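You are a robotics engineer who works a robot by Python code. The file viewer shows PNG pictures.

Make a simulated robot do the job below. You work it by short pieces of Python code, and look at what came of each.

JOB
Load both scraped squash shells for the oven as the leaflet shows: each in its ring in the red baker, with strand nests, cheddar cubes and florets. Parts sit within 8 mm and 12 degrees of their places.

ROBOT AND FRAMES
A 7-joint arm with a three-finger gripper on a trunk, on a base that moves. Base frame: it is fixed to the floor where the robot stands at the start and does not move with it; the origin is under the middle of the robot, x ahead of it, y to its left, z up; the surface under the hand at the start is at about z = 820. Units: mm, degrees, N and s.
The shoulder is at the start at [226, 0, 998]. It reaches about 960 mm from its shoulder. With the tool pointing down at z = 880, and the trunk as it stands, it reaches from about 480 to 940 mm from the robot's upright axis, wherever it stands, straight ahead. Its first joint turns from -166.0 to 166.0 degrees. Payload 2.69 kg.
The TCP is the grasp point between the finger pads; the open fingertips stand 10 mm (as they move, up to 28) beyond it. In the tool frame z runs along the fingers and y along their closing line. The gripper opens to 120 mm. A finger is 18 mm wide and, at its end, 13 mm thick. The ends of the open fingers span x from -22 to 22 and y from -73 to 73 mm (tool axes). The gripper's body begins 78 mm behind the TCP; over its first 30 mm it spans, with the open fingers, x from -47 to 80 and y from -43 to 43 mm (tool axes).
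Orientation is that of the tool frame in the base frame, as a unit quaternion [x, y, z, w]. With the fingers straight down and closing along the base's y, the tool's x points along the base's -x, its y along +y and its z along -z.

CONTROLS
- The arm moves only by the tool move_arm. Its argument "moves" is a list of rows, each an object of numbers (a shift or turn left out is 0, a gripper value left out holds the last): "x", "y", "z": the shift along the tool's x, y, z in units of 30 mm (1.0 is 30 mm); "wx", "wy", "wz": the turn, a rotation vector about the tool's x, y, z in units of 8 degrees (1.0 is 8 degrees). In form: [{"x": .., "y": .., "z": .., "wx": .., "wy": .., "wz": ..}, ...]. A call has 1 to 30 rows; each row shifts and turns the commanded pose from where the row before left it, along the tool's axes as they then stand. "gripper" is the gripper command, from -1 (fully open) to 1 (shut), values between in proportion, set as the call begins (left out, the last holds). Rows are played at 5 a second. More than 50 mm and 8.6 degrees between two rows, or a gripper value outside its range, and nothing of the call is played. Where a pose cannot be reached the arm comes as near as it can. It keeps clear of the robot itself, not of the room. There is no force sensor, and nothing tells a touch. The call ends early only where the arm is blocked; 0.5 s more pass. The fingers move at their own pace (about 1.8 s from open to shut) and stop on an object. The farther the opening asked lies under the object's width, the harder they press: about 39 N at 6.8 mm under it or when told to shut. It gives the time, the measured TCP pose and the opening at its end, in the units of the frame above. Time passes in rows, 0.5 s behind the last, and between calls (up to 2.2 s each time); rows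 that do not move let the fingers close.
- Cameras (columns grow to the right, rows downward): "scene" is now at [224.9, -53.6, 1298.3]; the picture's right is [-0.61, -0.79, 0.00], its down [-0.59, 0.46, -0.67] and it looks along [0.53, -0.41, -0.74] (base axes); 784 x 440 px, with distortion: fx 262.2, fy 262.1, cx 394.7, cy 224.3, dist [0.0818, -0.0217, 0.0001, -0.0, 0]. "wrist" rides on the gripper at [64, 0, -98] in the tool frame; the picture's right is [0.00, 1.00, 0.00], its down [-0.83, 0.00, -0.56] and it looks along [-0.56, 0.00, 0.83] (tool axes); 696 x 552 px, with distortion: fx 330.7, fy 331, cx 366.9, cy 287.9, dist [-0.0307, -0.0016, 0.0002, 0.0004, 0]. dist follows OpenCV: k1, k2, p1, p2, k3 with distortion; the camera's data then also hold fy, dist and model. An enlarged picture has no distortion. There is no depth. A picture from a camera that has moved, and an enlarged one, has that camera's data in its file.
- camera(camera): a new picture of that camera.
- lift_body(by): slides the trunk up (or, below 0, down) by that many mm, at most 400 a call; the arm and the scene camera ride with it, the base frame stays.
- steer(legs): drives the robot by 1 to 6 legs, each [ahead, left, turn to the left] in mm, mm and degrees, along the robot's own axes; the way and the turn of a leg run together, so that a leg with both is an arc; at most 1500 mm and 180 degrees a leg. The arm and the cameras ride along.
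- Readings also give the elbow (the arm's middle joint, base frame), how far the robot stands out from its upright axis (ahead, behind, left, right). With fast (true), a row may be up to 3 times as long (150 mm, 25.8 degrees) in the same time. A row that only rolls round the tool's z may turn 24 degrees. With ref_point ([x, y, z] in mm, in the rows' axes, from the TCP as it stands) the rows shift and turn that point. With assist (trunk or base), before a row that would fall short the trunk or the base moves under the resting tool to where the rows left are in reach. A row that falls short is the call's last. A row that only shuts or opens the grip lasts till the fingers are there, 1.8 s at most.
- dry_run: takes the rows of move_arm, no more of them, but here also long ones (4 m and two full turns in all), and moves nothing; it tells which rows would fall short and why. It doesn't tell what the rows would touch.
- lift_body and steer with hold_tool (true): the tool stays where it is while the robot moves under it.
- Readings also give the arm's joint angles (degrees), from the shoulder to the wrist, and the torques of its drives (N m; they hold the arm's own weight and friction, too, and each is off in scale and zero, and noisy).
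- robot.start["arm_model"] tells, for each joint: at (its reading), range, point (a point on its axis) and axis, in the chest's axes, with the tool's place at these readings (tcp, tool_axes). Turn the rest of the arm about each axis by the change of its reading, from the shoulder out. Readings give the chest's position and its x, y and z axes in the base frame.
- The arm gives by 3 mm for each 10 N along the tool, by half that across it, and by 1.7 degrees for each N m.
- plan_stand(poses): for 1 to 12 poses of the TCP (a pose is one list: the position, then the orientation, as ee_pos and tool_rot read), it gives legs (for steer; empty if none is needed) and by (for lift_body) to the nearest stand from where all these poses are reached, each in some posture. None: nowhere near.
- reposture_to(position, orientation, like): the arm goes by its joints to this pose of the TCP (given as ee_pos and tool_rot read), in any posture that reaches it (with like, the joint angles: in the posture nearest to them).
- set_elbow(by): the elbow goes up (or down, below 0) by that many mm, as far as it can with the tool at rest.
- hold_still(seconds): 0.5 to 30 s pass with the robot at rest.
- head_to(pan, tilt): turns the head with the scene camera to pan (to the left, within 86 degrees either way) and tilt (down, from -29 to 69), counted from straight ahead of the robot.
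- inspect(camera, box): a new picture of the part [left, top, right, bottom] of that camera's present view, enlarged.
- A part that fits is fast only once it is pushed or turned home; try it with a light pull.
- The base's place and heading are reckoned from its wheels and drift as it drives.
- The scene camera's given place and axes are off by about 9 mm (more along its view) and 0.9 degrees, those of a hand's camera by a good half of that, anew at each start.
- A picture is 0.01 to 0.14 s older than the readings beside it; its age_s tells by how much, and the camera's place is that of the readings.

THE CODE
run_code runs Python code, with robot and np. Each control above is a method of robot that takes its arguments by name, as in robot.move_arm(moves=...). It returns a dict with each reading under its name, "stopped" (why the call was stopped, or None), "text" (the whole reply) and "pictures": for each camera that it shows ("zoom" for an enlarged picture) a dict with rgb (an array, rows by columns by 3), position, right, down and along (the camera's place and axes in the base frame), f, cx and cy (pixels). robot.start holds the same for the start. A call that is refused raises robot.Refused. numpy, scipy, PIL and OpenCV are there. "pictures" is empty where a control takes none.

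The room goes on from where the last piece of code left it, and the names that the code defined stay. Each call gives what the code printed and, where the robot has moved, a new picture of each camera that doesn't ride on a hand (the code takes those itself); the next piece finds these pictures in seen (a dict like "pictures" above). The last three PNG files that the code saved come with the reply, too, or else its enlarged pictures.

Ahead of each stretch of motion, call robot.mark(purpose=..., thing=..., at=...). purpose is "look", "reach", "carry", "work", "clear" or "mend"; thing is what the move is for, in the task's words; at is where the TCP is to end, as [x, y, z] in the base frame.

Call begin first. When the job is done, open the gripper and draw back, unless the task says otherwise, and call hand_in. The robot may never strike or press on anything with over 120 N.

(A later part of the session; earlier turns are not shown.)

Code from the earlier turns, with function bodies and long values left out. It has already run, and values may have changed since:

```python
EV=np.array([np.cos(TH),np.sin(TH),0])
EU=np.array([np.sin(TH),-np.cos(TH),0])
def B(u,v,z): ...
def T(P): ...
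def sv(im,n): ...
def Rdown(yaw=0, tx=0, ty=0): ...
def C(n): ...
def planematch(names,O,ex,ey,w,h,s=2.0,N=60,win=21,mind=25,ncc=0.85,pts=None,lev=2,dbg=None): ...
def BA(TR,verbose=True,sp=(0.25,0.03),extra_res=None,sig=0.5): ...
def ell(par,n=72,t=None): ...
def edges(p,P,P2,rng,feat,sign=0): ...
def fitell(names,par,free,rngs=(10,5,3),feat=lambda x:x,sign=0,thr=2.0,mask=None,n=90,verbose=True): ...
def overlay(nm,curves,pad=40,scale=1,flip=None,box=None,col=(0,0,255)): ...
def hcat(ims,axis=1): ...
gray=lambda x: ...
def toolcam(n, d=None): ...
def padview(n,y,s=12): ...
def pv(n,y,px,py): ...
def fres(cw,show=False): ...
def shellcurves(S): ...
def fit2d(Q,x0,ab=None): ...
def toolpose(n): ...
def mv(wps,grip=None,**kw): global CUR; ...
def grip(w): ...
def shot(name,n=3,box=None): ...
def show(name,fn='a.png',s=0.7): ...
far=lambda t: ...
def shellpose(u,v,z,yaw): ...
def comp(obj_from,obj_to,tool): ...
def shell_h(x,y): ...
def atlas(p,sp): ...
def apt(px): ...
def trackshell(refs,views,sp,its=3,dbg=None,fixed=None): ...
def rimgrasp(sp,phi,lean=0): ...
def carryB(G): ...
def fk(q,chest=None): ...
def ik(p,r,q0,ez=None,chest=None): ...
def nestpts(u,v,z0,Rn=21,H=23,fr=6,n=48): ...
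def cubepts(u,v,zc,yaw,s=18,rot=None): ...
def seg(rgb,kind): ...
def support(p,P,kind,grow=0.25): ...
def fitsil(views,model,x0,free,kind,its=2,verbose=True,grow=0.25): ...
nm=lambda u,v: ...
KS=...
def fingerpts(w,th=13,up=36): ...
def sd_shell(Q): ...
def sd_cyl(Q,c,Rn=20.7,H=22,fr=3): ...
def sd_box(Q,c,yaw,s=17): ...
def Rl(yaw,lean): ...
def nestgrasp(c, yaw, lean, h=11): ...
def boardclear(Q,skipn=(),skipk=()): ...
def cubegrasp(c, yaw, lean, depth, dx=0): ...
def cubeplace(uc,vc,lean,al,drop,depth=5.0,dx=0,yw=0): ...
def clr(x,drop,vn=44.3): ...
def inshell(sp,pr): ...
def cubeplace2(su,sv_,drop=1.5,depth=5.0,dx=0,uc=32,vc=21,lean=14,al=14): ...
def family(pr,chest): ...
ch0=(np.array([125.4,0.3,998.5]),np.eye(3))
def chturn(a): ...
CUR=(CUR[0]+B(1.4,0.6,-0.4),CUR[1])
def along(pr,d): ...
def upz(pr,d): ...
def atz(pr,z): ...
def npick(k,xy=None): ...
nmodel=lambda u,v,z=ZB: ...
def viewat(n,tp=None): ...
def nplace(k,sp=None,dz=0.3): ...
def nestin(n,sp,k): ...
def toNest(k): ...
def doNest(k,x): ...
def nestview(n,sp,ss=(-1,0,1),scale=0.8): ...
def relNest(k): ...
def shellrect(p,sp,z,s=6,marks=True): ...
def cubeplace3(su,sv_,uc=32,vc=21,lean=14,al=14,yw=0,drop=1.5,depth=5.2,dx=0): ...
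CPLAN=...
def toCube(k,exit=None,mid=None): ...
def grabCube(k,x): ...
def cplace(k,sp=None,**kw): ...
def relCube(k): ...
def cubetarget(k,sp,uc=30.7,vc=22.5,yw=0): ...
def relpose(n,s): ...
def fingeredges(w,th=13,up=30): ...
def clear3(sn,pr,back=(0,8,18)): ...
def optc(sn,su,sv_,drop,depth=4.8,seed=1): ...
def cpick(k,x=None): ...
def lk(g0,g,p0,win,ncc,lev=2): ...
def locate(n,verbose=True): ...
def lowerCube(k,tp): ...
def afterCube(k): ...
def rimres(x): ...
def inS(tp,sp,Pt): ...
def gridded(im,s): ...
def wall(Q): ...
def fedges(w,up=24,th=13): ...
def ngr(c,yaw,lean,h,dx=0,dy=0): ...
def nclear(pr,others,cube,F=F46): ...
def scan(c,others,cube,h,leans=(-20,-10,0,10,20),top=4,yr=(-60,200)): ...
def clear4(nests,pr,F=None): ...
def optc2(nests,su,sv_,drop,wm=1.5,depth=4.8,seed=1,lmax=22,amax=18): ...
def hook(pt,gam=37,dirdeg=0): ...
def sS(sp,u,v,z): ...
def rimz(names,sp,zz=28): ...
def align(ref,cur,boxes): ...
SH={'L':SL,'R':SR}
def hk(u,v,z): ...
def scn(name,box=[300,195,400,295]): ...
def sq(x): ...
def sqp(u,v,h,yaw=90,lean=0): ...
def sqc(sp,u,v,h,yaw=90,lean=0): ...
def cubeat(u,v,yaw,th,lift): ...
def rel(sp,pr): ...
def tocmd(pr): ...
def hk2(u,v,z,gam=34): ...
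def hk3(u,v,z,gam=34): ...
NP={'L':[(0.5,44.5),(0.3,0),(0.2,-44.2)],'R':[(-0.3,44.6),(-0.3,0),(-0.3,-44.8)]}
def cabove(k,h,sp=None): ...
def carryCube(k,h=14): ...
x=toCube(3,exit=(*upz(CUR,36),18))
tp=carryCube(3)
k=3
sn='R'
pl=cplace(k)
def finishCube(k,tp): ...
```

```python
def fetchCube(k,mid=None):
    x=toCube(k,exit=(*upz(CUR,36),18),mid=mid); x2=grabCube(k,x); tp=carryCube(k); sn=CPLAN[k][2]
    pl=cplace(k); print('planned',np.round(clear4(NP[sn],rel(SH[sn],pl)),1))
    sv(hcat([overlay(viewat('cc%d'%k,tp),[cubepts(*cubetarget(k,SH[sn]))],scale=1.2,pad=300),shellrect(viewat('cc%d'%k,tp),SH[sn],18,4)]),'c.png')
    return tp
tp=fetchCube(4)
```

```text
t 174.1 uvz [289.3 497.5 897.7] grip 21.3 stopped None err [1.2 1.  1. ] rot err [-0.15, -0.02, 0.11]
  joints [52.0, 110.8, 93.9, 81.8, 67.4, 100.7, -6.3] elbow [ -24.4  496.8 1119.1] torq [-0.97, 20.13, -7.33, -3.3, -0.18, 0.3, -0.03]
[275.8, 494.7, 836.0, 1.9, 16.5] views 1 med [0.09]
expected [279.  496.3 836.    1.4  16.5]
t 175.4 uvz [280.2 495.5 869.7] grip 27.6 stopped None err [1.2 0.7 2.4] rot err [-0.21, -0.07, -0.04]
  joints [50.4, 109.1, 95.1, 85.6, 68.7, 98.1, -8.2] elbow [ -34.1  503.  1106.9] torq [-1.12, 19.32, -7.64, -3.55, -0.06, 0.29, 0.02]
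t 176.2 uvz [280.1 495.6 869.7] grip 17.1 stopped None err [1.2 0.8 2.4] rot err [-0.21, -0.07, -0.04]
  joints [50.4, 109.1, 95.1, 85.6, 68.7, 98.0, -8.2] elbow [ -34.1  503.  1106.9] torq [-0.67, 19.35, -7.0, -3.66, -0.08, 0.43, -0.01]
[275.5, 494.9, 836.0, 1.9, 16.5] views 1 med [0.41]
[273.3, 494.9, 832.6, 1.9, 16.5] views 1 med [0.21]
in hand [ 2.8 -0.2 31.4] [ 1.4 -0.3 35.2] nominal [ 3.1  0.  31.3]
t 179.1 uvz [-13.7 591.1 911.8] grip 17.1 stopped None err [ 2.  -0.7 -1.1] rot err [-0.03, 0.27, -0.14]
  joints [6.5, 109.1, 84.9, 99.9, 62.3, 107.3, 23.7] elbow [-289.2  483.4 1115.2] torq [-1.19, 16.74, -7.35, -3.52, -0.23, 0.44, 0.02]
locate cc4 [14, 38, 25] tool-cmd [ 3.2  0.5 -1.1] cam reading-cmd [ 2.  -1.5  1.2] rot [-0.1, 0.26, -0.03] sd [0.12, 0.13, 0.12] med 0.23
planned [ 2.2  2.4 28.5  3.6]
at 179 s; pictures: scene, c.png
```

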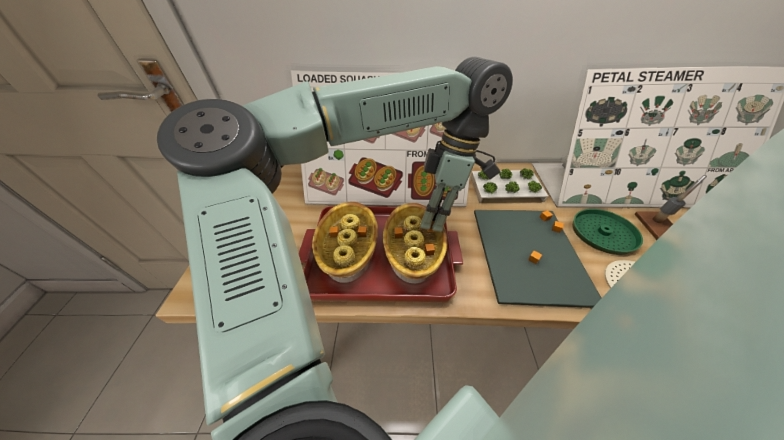

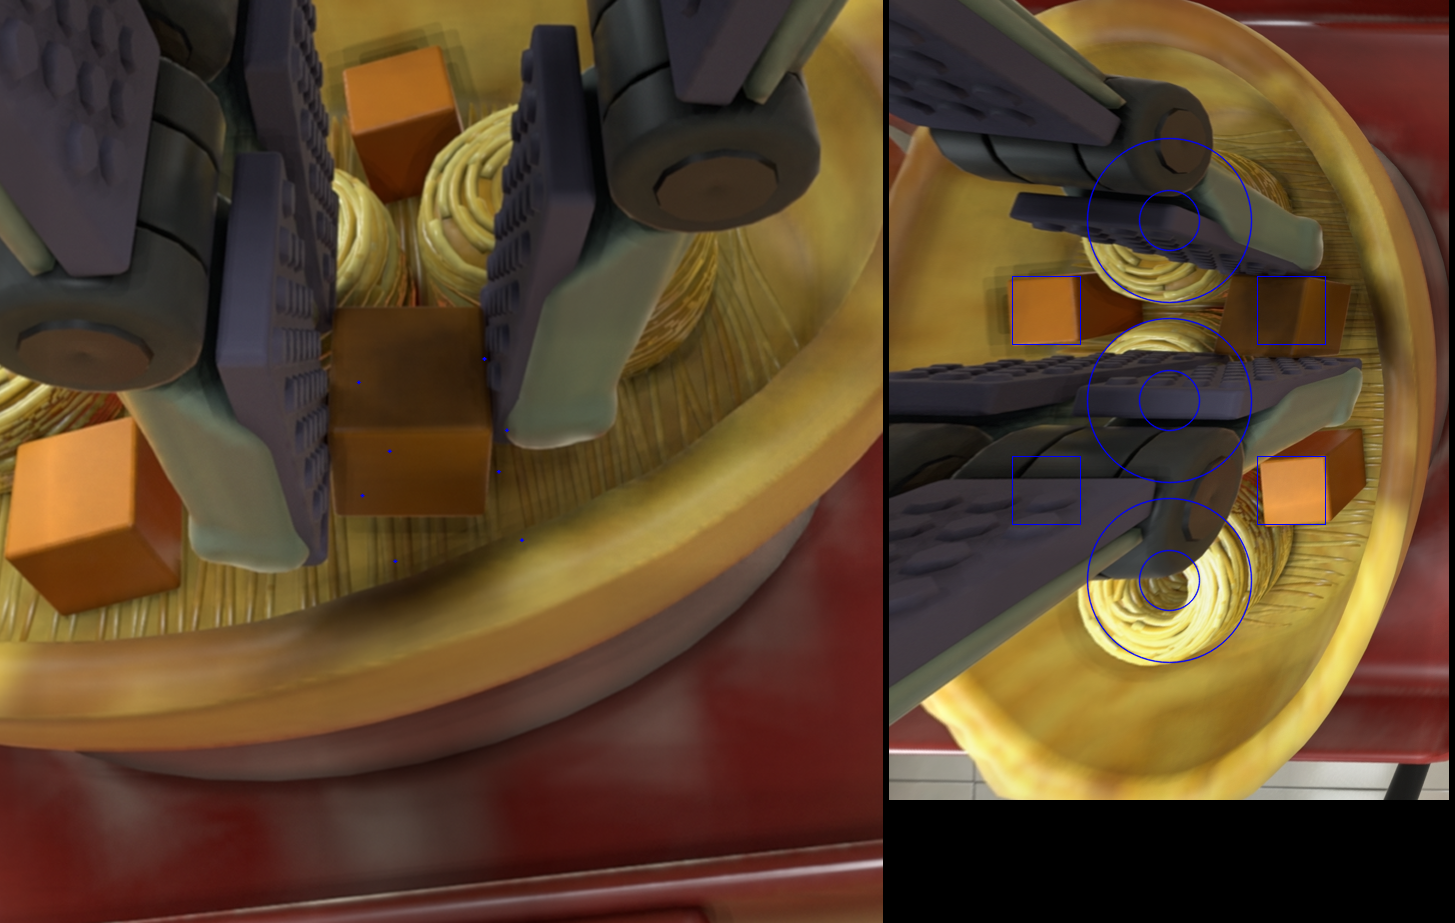

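```python
xx=np.array([275.8,494.7,836.0,1.9,16.5])
a=overlay(viewat('cb'),[cubepts(xx)] ,scale=1.5,pad=120) if cubepts.__code__.co_argcount==1 else overlay(viewat('cb'),[cubepts(*xx)],scale=1.5,pad=120)
b=overlay(viewat('ca'),[cubepts(xx)] ,scale=1.5,pad=120) if cubepts.__code__.co_argcount==1 else overlay(viewat('ca'),[cubepts(*xx)],scale=1.5,pad=120)
sv(hcat([a,b]),'d.png')
```

```text
at 179 s; pictures: d.png
```

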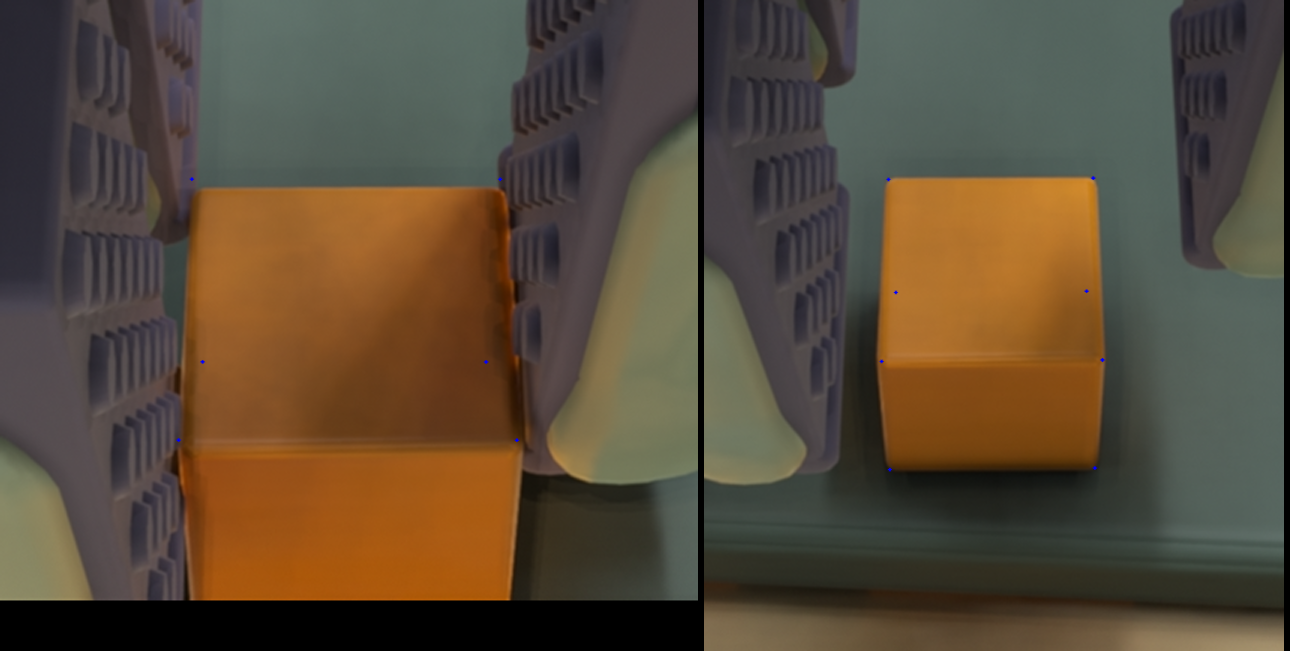

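```python
tpc=(CUR[0]+B(2.7,0.5,-0.7),tp[1]); print(finishCube(4,tpc))
```

```text
t 180.2 uvz [-19.4 592.5 900. ] grip 17.1 stopped None err [0.1 1.  0.2] rot err [-0.03, 0.27, -0.14]
  joints [5.5, 108.2, 85.7, 101.1, 63.4, 106.3, 23.8] elbow [-295.   482.5 1109.5] torq [-1.13, 16.51, -7.03, -3.21, -0.21, 0.44, 0.01]
locate cd4 [12, 38, 11] tool-cmd [ 0.7  0.8 -0.2] cam reading-cmd [-0.1 -1.6  1.1] rot [-0.14, 0.26, -0.07] sd [0.12, 0.12, 0.12] med 0.30
clear [ 0.3  2.5 28.5  5.8]
clear4 [ 0.3  2.5 28.5  5.4] off [-2.   0.3  0.5] rot 0.30
False
at 180 s; pictures: scene, c.png
```

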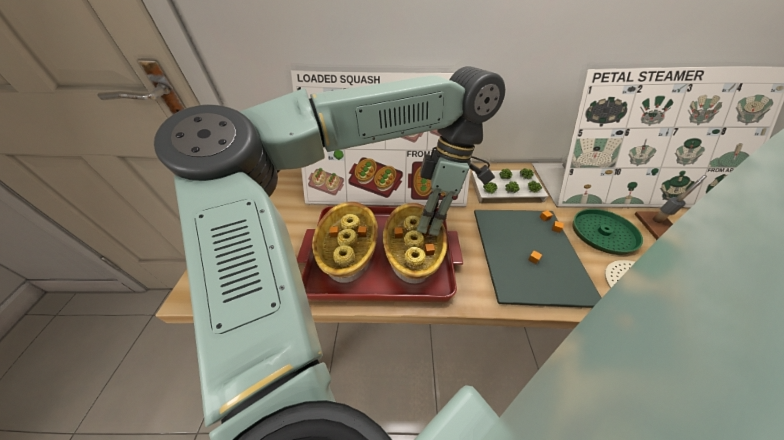

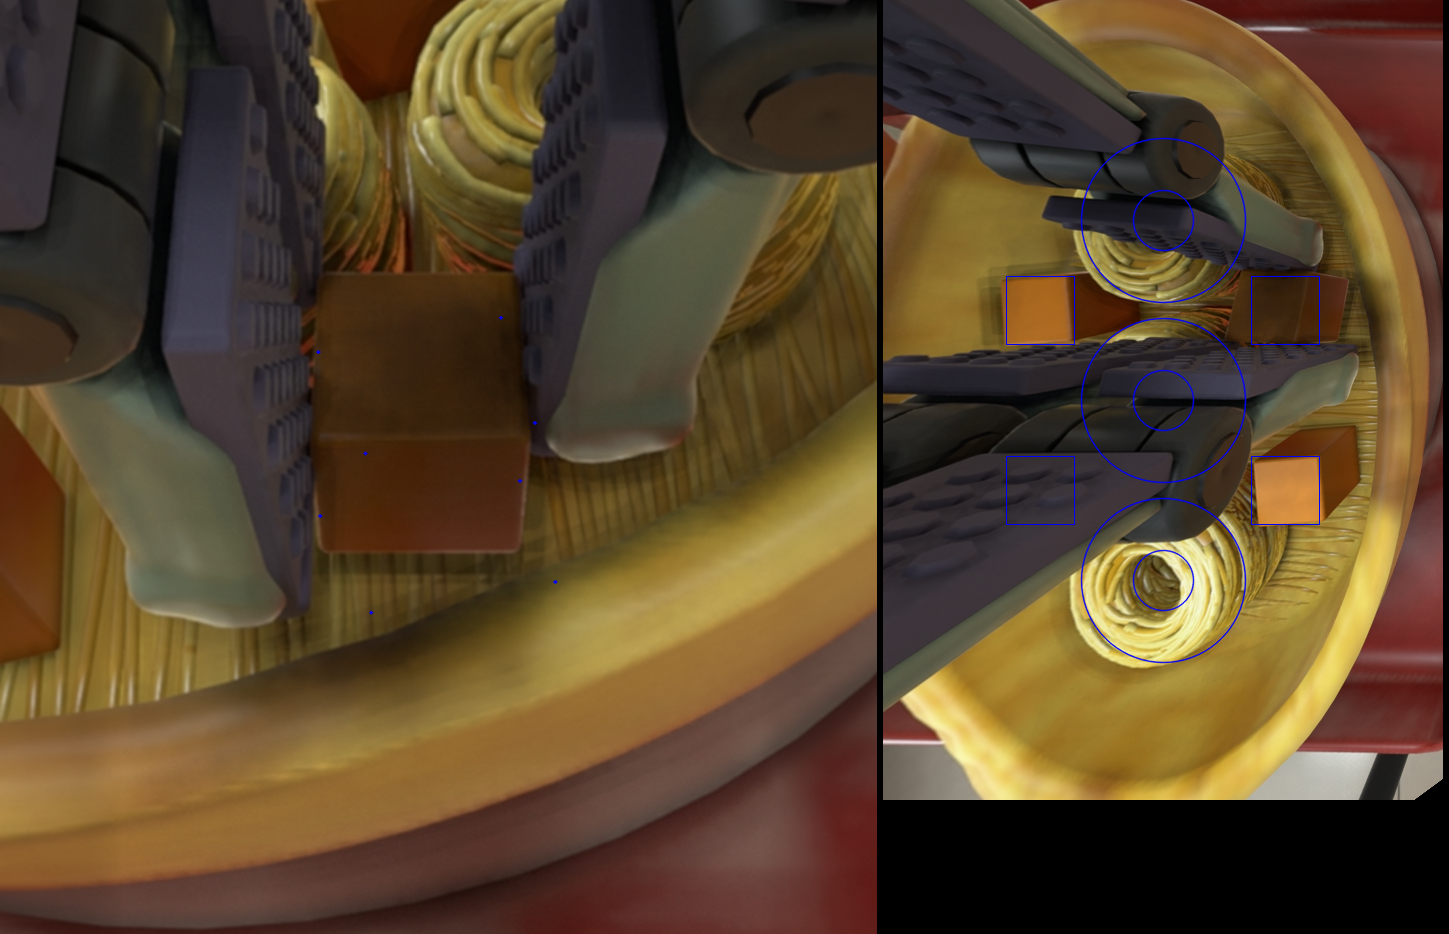

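```python
relCube(4); sv(afterCube(4),'c.png')
```

```text
t 180.8 uvz [-19.4 592.5 899.9] grip 21.7 stopped None err [0.1 1.  0.1] rot err [-0.03, 0.27, -0.14]
  joints [5.5, 108.2, 85.7, 101.1, 63.4, 106.3, 23.8] elbow [-295.   482.5 1109.5] torq [-0.83, 16.52, -7.36, -3.6, -0.29, 0.55, 0.02]
locate ce4 [11, 39, 11] tool-cmd [ 0.6  0.8 -0.3] cam reading-cmd [-0.1 -1.6  1.1] rot [-0.13, 0.27, -0.05] sd [0.12, 0.12, 0.12] med 0.33
at 181 s; pictures: scene, c.png
```

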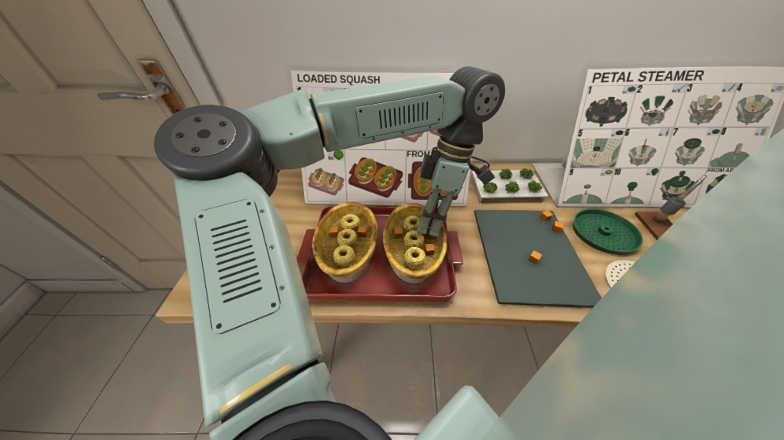

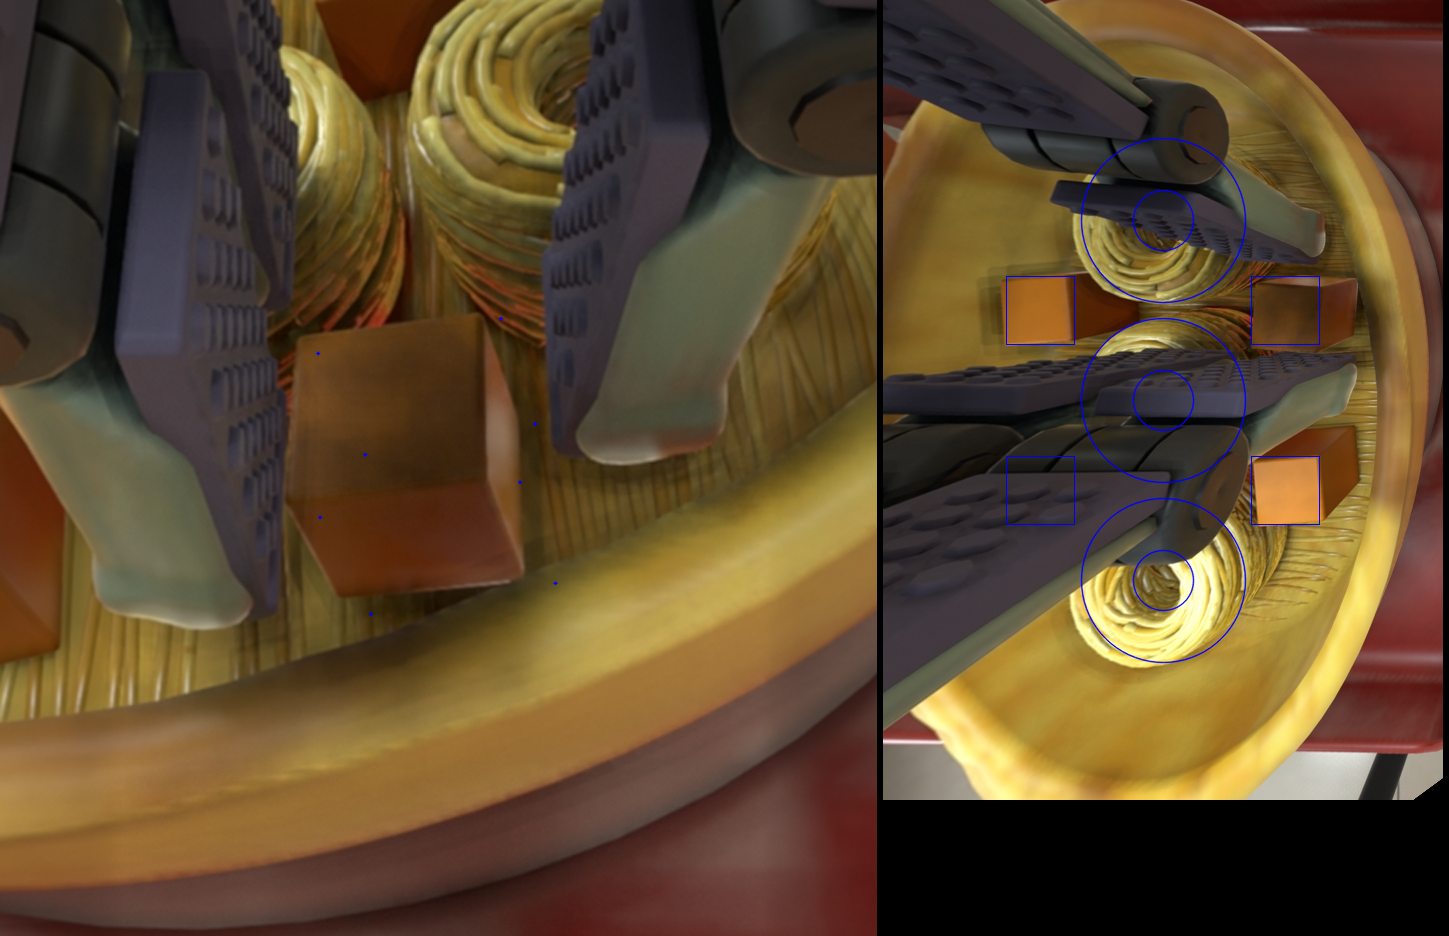

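```python
print(np.round(KS,1))
def yawof(r):
    x=T(r.apply([0,1,0]))[:2] if False else np.array([r.apply([0,1,0])@EU,r.apply([0,1,0])@EV]); x0=np.array([Rdown(0).apply([0,1,0])@EU,Rdown(0).apply([0,1,0])@EV])
    return (np.degrees(np.arctan2(x[1],x[0])-np.arctan2(x0[1],x0[0])))%360
print('now',yawof(CUR[1]))
for k in (5,6,7):
    g=cpick(k);p=cplace(k); print(k,'pick',T(g[0]),'%.0f'%yawof(g[1]),family(g,ch0)); print('  place',T(p[0]),'%.0f'%yawof(p[1]),family(p,ch0))
```

```text
[[128.9 531.7 836.   40.1  16.5]
 [163.  534.7 836.   -7.1  16.5]
 [199.  538.4 836.  -41.   16.5]
 [279.  496.3 836.    1.4  16.5]
 [271.2 462.7 836.   38.8  16.5]
 [280.2 624.5 836.  -26.6  16.5]
 [267.7 659.8 836.   21.2  16.5]
 [221.3 669.8 836.  -31.1  16.5]]
now 87.01409047783912
5 pick [266.5 663.  867.3] 201 1040:(95,99,-89) 1080:(103,92,-86) 1110:(109,86,-83) 1140:(116,81,-78) 1165:(121,77,-72)
  place [-231.6  535.9  899. ] 266 1040:(94,83,-128) 1080:(101,77,-126) 1110:(106,72,-124) 1140:(111,67,-122) 1165:(116,63,-119)
6 pick [277.3 625.9 867.3] 243 1040:(95,91,-141) 1080:(103,84,-139) 1110:(108,79,-137) 1140:(114,73,-134) 1165:(119,69,-130)
  place [-88.7 531.7 899.1] 267 1040:(94,87,-158) 1080:(101,80,-156) 1110:(106,75,-155) 1140:(111,69,-153) 1165:(116,65,-152)
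7 pick [201.6 536.1 867.3] 229 1040:(95,108,-148) 1080:(102,101,-147) 1110:(108,96,-146) 1140:(113,90,-145) 1165:(118,86,-143)
  place [-159.4  535.1  899.1] 272 1040:(94,109,-165) 1080:(101,102,-164) 1110:(106,97,-164) 1140:(111,91,-163) 1165:(116,87,-162)
at 181 s; pictures: none, as the robot has not moved
```

```python
tp=fetchCube(5)
```

```text
t 184.7 uvz [265.1 667.4 897.7] grip 21.0 stopped None err [ 0.6 -0.6  0.9] rot err [-0.02, 0.24, -0.12]
  joints [48.2, 112.4, 108.8, 55.0, 51.1, 90.0, -81.9] elbow [ -49.1  503.5 1122. ] torq [-1.21, 24.1, -6.22, -4.8, -0.35, -0.01, 0.09]
[266.8, 656.7, 836.0, 21.9, 16.5] views 1 med [0.13]
expected [267.7 659.8 836.   21.2  16.5]
t 185.9 uvz [266.8 660.1 868.8] grip 27.3 stopped None err [1.2 0.3 1.5] rot err [-0.42, 0.09, 0.14]
  joints [46.5, 111.2, 109.1, 59.8, 51.9, 85.8, -84.2] elbow [ -57.7  509.9 1112.7] torq [-1.17, 23.33, -5.87, -4.94, -0.24, 0.01, 0.0]
t 186.7 uvz [266.7 660.2 869. ] grip 17.0 stopped None err [1.1 0.4 1.7] rot err [-0.42, 0.09, 0.14]
  joints [46.5, 111.2, 109.1, 59.8, 51.9, 85.8, -84.2] elbow [ -57.7  509.9 1112.7] torq [-0.88, 23.34, -6.03, -5.36, -0.28, 0.04, -0.03]
[266.8, 657.0, 836.0, 23.4, 16.5] views 1 med [0.3]
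[267.1, 655.8, 833.9, 21.9, 16.5] views 1 med [0.19]
in hand [ 2.6  0.  31.3] [ 1.8 -0.1 33.6] nominal [ 2.3 -0.  31.4]
t 190.5 uvz [-234.7  537.1  912.7] grip 17.0 stopped None err [ 0.1  1.3 -0.1] rot err [-0.01, -0.13, -0.01]
  joints [-53.4, 98.6, 68.5, 130.7, 69.8, 82.4, -127.0] elbow [-497.7  199.7 1061.9] torq [0.04, 12.94, -6.37, -4.49, 0.07, -0.53, -0.04]
locate cc5 [26, 7, 71] tool-cmd [-0.9  1.1 -0.6] cam reading-cmd [1.4 1.3 0.5] rot [0.01, -0.02, 0.04] sd [0.14, 0.14, 0.2] med 0.08
planned [28.5  2.2  2.1  3.5]
at 191 s; pictures: scene, c.png
```

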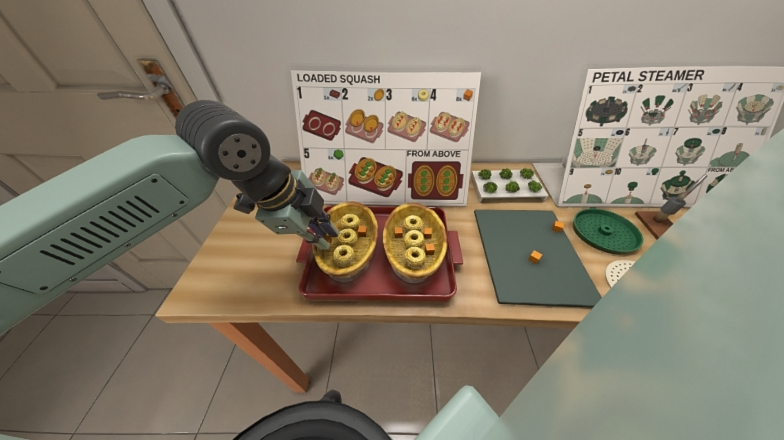

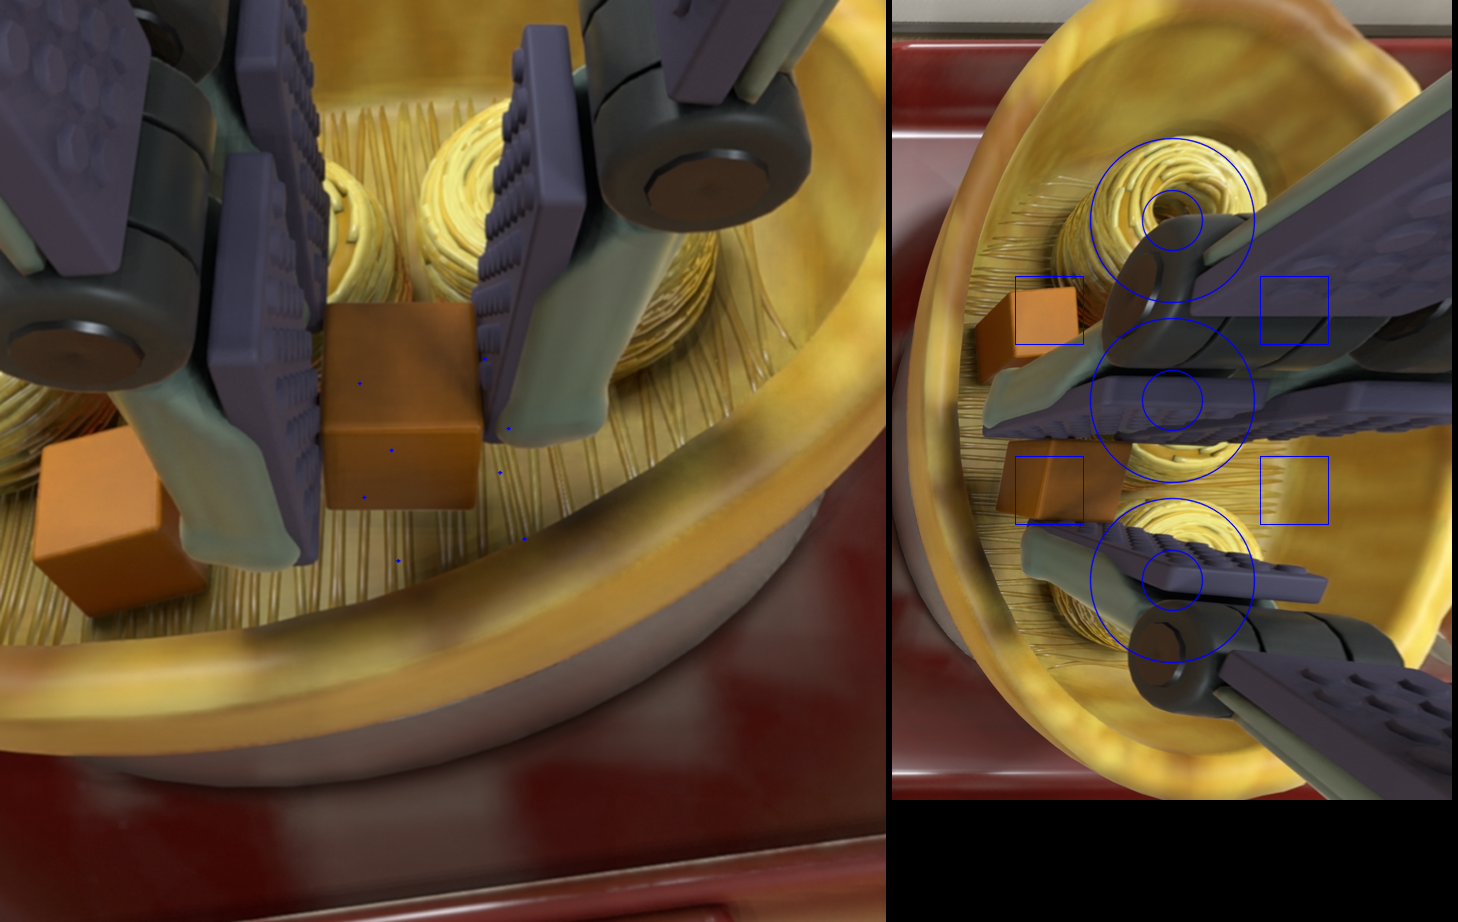

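```python
def part(tp,f=0.7): return (CUR[0]+f*(tp[0]-CUR[0]),tp[1])
print(finishCube(5,part(tp)))
```

```text
t 191.7 uvz [-230.3  535.5  901.1] grip 17.0 stopped None err [0.7 0.4 1.7] rot err [-0.01, -0.13, -0.01]
  joints [-53.3, 98.0, 70.2, 132.0, 71.5, 81.2, -127.9] elbow [-495.   201.1 1059.2] torq [-0.3, 13.05, -6.68, -3.63, 0.13, -0.48, -0.01]
locate cd5 [28, 9, 42] tool-cmd [-0.5  0.8 -0.2] cam reading-cmd [1.5 0.2 1.2] rot [0.08, -0.07, -0.01] sd [0.14, 0.16, 0.2] med 0.14
clear [28.5  2.4  1.9  4. ]
clear4 [28.5  2.4  1.9  3.7] off [0.1 0.  0.2] rot 0.10
t 192.7 uvz [-230.3  535.5  901. ] grip 20.9 stopped None err [0.7 0.4 1.6] rot err [-0.01, -0.13, -0.01]
  joints [-53.3, 98.0, 70.2, 132.0, 71.5, 81.2, -127.9] elbow [-495.   201.1 1059.2] torq [-0.69, 12.24, -6.83, -3.98, 0.02, -0.45, 0.04]
locate ce5 [25, 7, 39] tool-cmd [-0.3  0.9 -0.3] cam reading-cmd [1.5 0.2 1.2] rot [0.09, -0.06, 0.01] sd [0.14, 0.16, 0.2] med 0.12
True
at 193 s; pictures: scene, c.png
```

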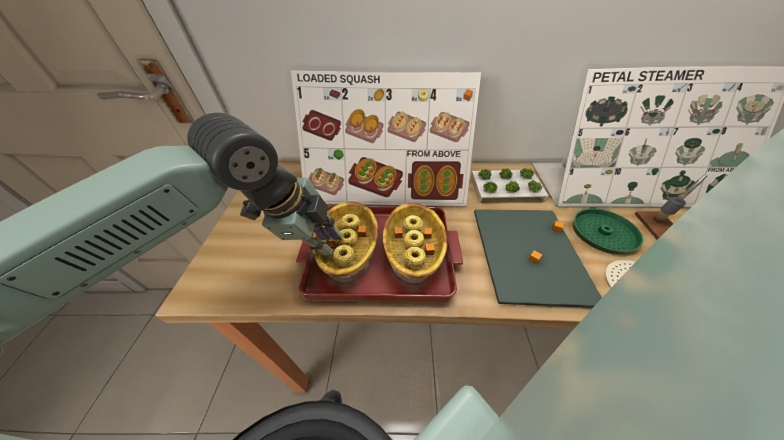

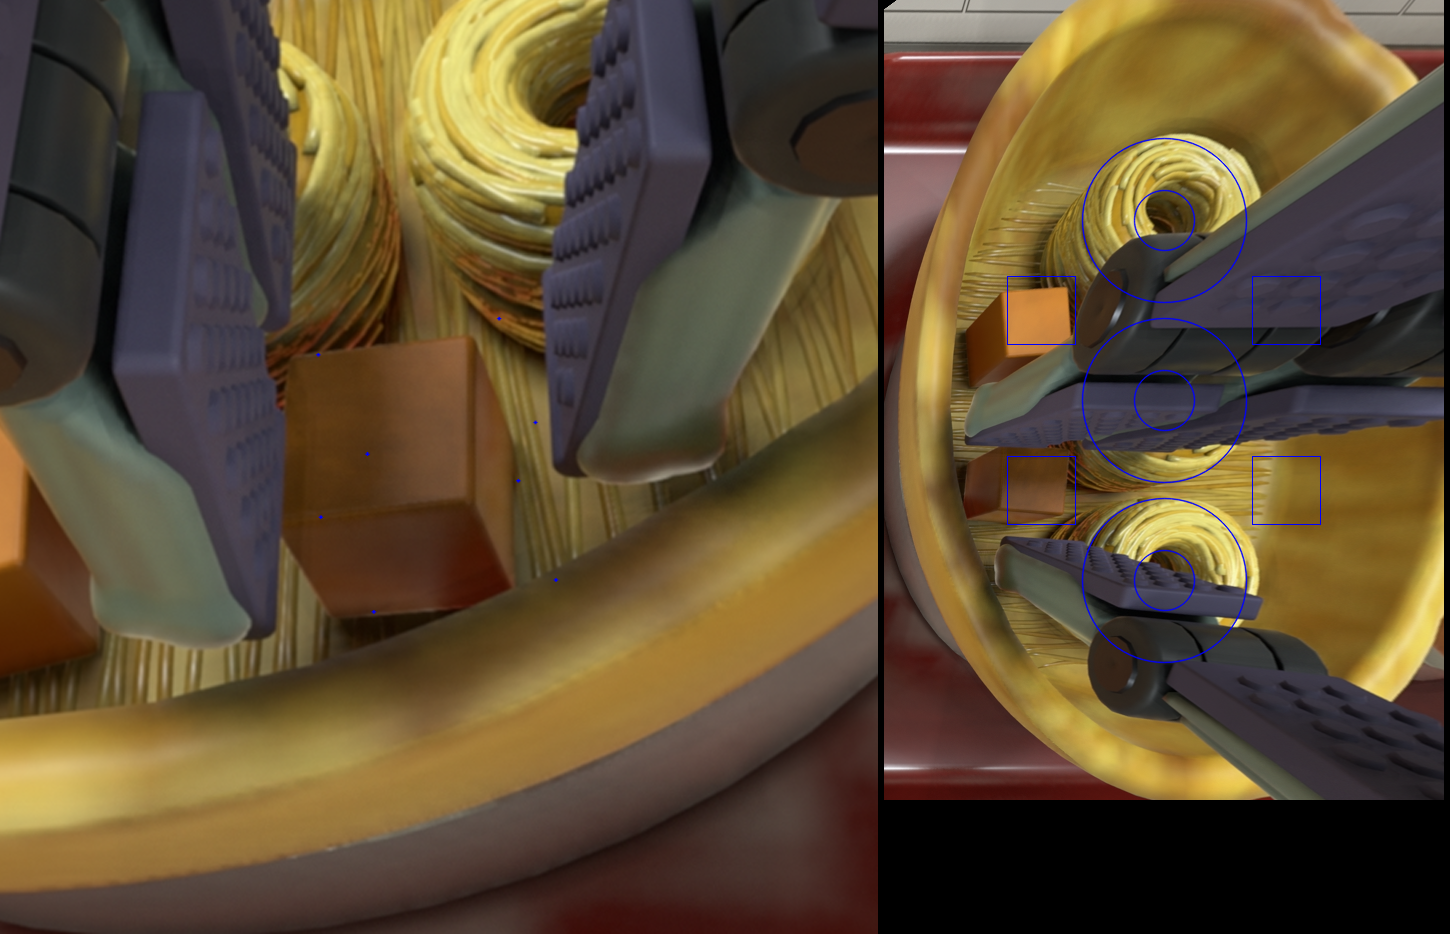

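```python
tp=fetchCube(6)
```

```text
t 196.3 uvz [272.2 629.  897.8] grip 20.9 stopped None err [-0.5  0.8  1. ] rot err [-0.17, 0.01, -0.04]
  joints [38.9, 106.4, 90.5, 74.2, 67.8, 86.5, -138.8] elbow [-101.5  521.9 1098. ] torq [-1.27, 20.59, -7.58, -3.19, -0.11, -0.28, -0.02]
[279.2, 621.8, 836.0, -26.7, 16.5] views 1 med [0.1]
expected [280.2 624.5 836.  -26.6  16.5]
t 197.6 uvz [276.8 623.1 869. ] grip 27.2 stopped None err [ 0.5 -0.2  1.7] rot err [-0.18, 0.02, -0.0]
  joints [38.8, 104.5, 92.1, 76.6, 69.4, 83.7, -140.2] elbow [-101.4  527.1 1081.7] torq [-1.09, 20.81, -7.69, -2.75, -0.15, -0.26, 0.0]
t 198.7 uvz [277.  622.8 869. ] grip 17.5 stopped None err [ 0.7 -0.5  1.7] rot err [-0.18, 0.02, -0.0]
  joints [38.8, 104.5, 92.2, 76.6, 69.4, 83.7, -140.2] elbow [-101.4  527.1 1081.7] torq [-0.9, 21.04, -7.74, -3.02, -0.18, -0.22, -0.01]
[278.7, 622.1, 836.0, -26.2, 16.5] views 1 med [0.35]
[279.4, 621.7, 834.7, -26.7, 16.5] views 1 med [0.31]
in hand [ 2.7  0.  31.3] [ 2.2  0.  32.7] nominal [ 2.1  0.  31.4]
t 201.8 uvz [-91.6 529.4 913.8] grip 17.5 stopped None err [ 0.2 -2.1  0.9] rot err [0.27, -0.09, 0.24]
  joints [-32.6, 102.7, 66.9, 136.6, 73.2, 81.2, -155.5] elbow [-456.6  322.8 1086.6] torq [-0.53, 11.73, -6.73, -4.46, 0.33, -0.48, -0.02]
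locate cc6 [19, 15, 31] tool-cmd [-0.8 -1.2  0.5] cam reading-cmd [ 1.  -3.2  1.6] rot [0.14, -0.05, 0.18] sd [0.1, 0.1, 0.22] med 0.08
planned [28.2  1.9  1.8  3.3]
at 202 s; pictures: scene, c.png
```

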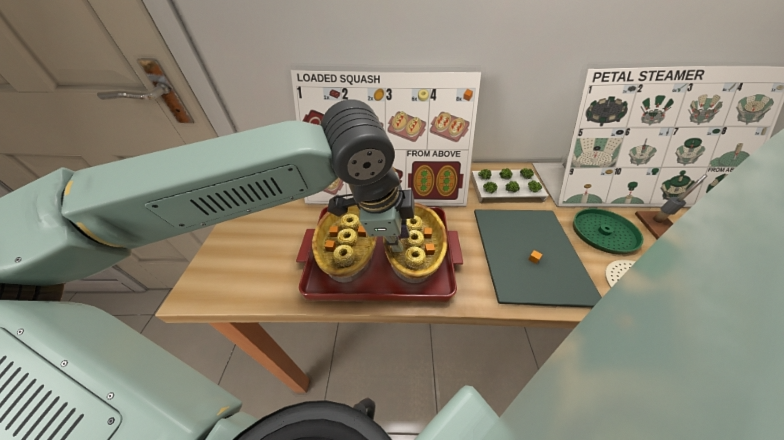

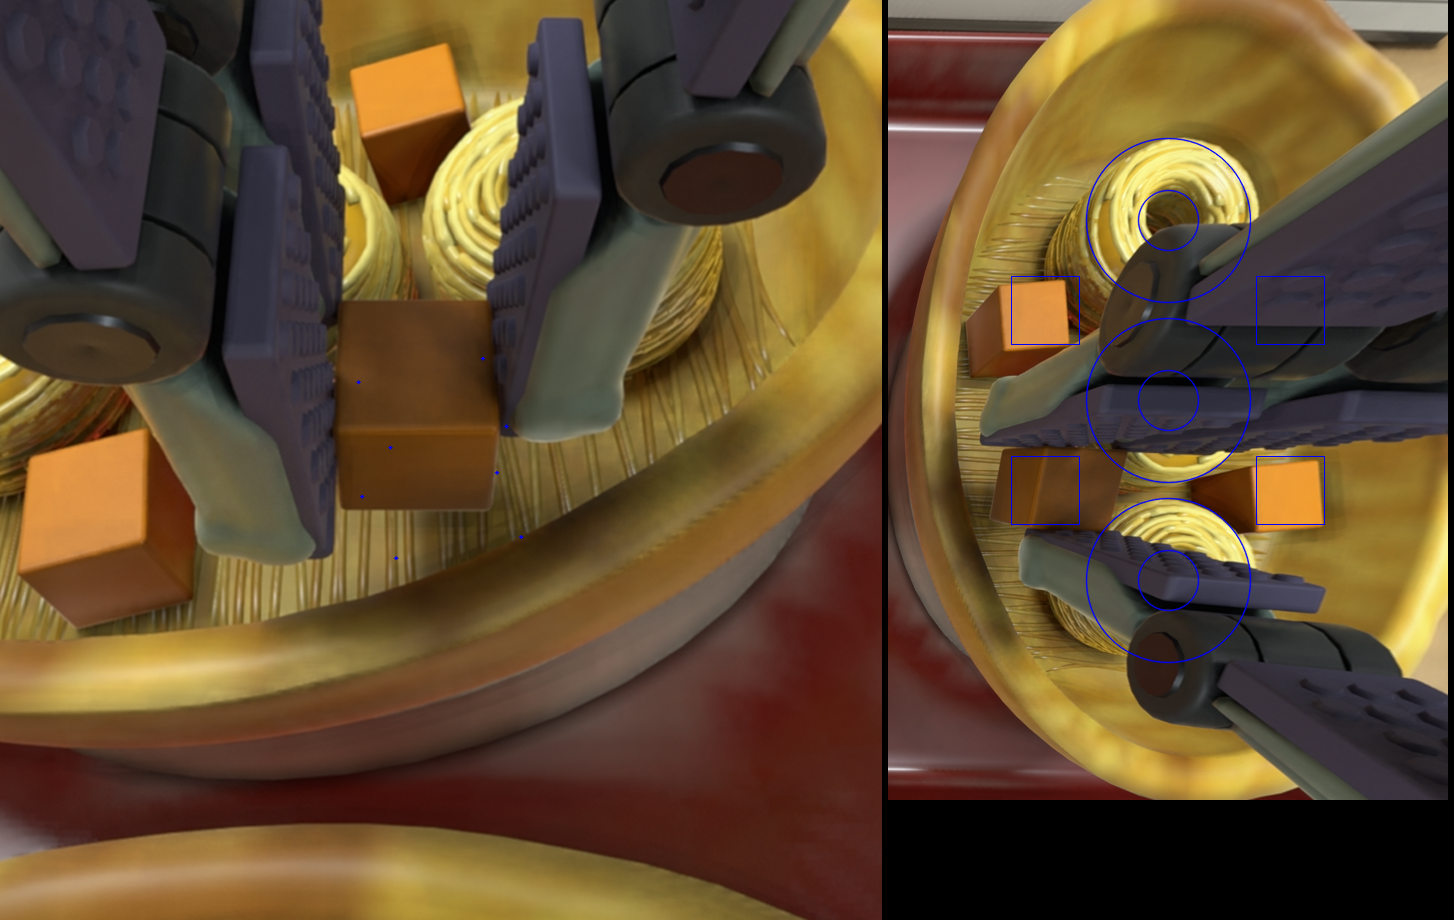

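```python
print(finishCube(6,part(tp,0.8)))
```

```text
t 202.9 uvz [-88.3 533.4 900.5] grip 17.5 stopped None err [-0.2  0.8  1.9] rot err [0.27, -0.09, 0.24]
  joints [-31.8, 102.2, 69.5, 137.1, 75.5, 79.8, -156.1] elbow [-458.8  324.5 1080.9] torq [-0.36, 12.14, -6.45, -4.66, 0.21, -0.37, 0.04]
locate cd6 [1, 14, 14] tool-cmd [-0.9  1.2  0. ] cam reading-cmd [ 0.5 -0.9  2.5] rot [0.19, -0.17, 0.19] sd [0.18, 0.24, 0.24] med 0.15
clear [26.2  1.1  2.3  3.5]
clear4 [26.2  1.1  2.3  3.2] off [-0.3  2.2 -0.4] rot 0.31
False
at 203 s; pictures: scene, c.png
```

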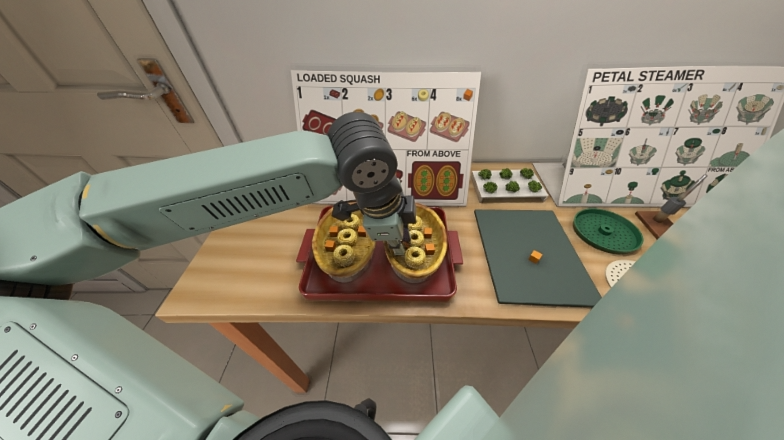

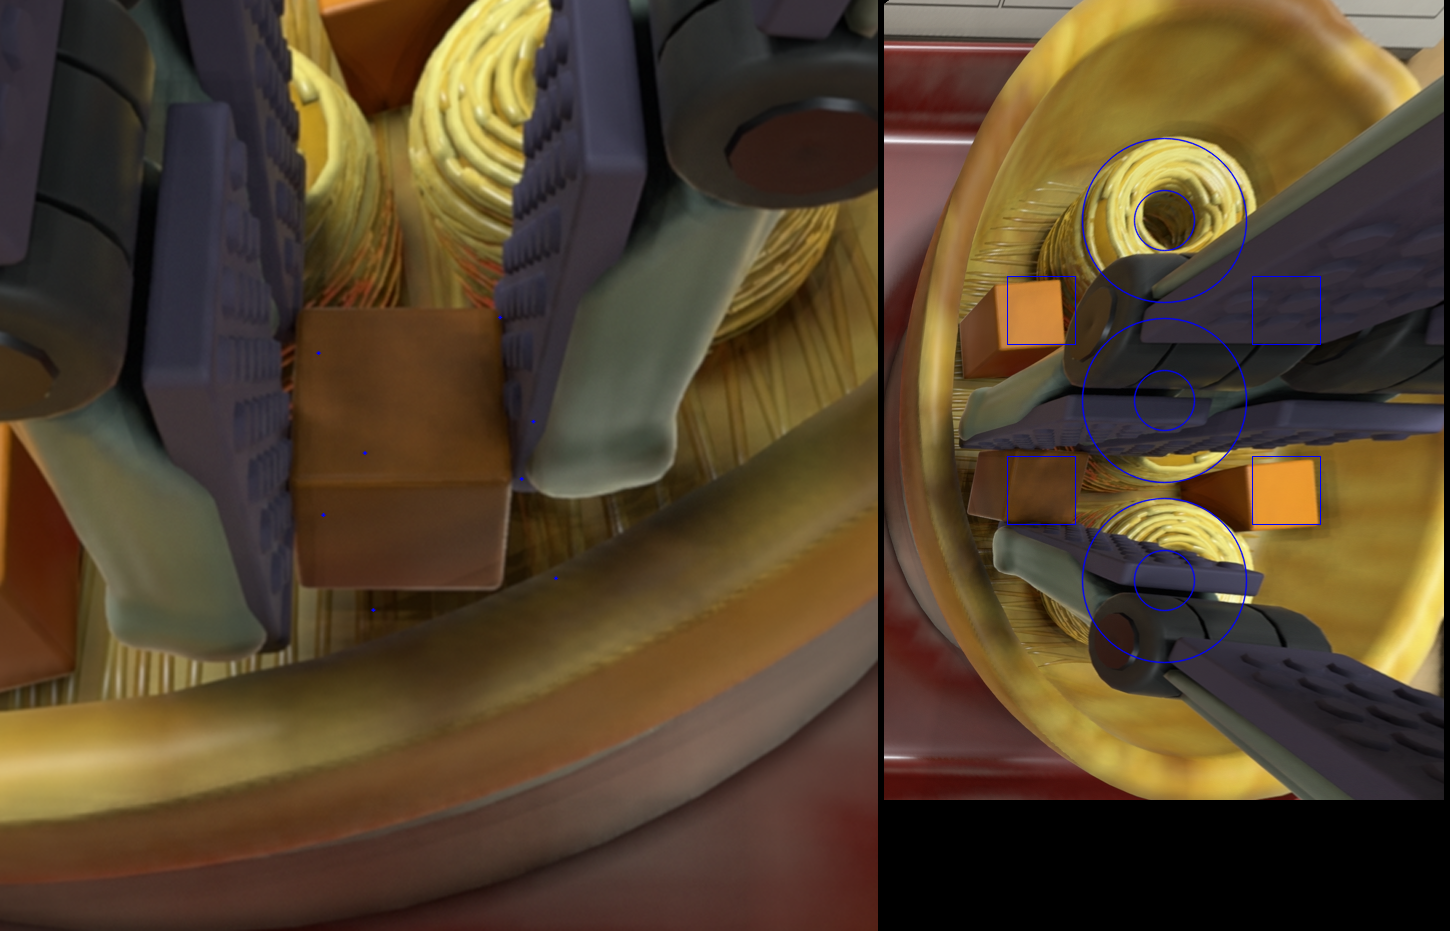

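```python
mv([(CUR[0]+B(0.3,-1.4,0),CUR[1])],vmax=8)
shot('cd6',3); t2=locate('cd6'); c=clear4(NP['R'],rel(SH['R'],t2)); d=T(t2[0]-cplace(6)[0]); print(np.round(c,1),d)
if c[:3].min()>0.5 and c[3]>1.8 and np.abs(d).max()<2.6:
    relCube(6); sv(afterCube(6),'c.png')
else: sv(shellrect(viewat('cd6',t2),SH['R'],18,4),'c.png')
```

```text
t 203.4 uvz [-87.9 532.1 898.8] grip 17.5 stopped None err [-0.1  0.8  0.2] rot err [0.27, -0.09, 0.24]
  joints [-32.0, 102.3, 69.4, 137.3, 75.4, 79.8, -156.2] elbow [-455.   324.8 1084.5] torq [-1.18, 11.65, -6.46, -4.26, 0.21, -0.35, 0.02]
locate cd6 [17, 16, 22] tool-cmd [-1.3  1.4  0.1] cam reading-cmd [-0.3 -0.7  1.6] rot [0.09, -0.17, 0.2] sd [0.1, 0.11, 0.21] med 0.10
[27.4  1.5  2.3  3. ] [-0.4  1.  -0.3]
t 204.1 uvz [-87.9 531.8 898.9] grip 21.0 stopped None err [-0.1  0.5  0.3] rot err [0.27, -0.09, 0.24]
  joints [-32.0, 102.3, 69.3, 137.3, 75.4, 79.8, -156.3] elbow [-455.   324.8 1084.5] torq [-0.71, 11.74, -6.56, -4.61, 0.26, -0.39, 0.04]
locate ce6 [4, 15, 14] tool-cmd [-1.5  1.2  0.3] cam reading-cmd [-0.4 -1.   1.6] rot [0.14, -0.18, 0.24] sd [0.16, 0.19, 0.23] med 0.12
at 204 s; pictures: scene, c.png
```

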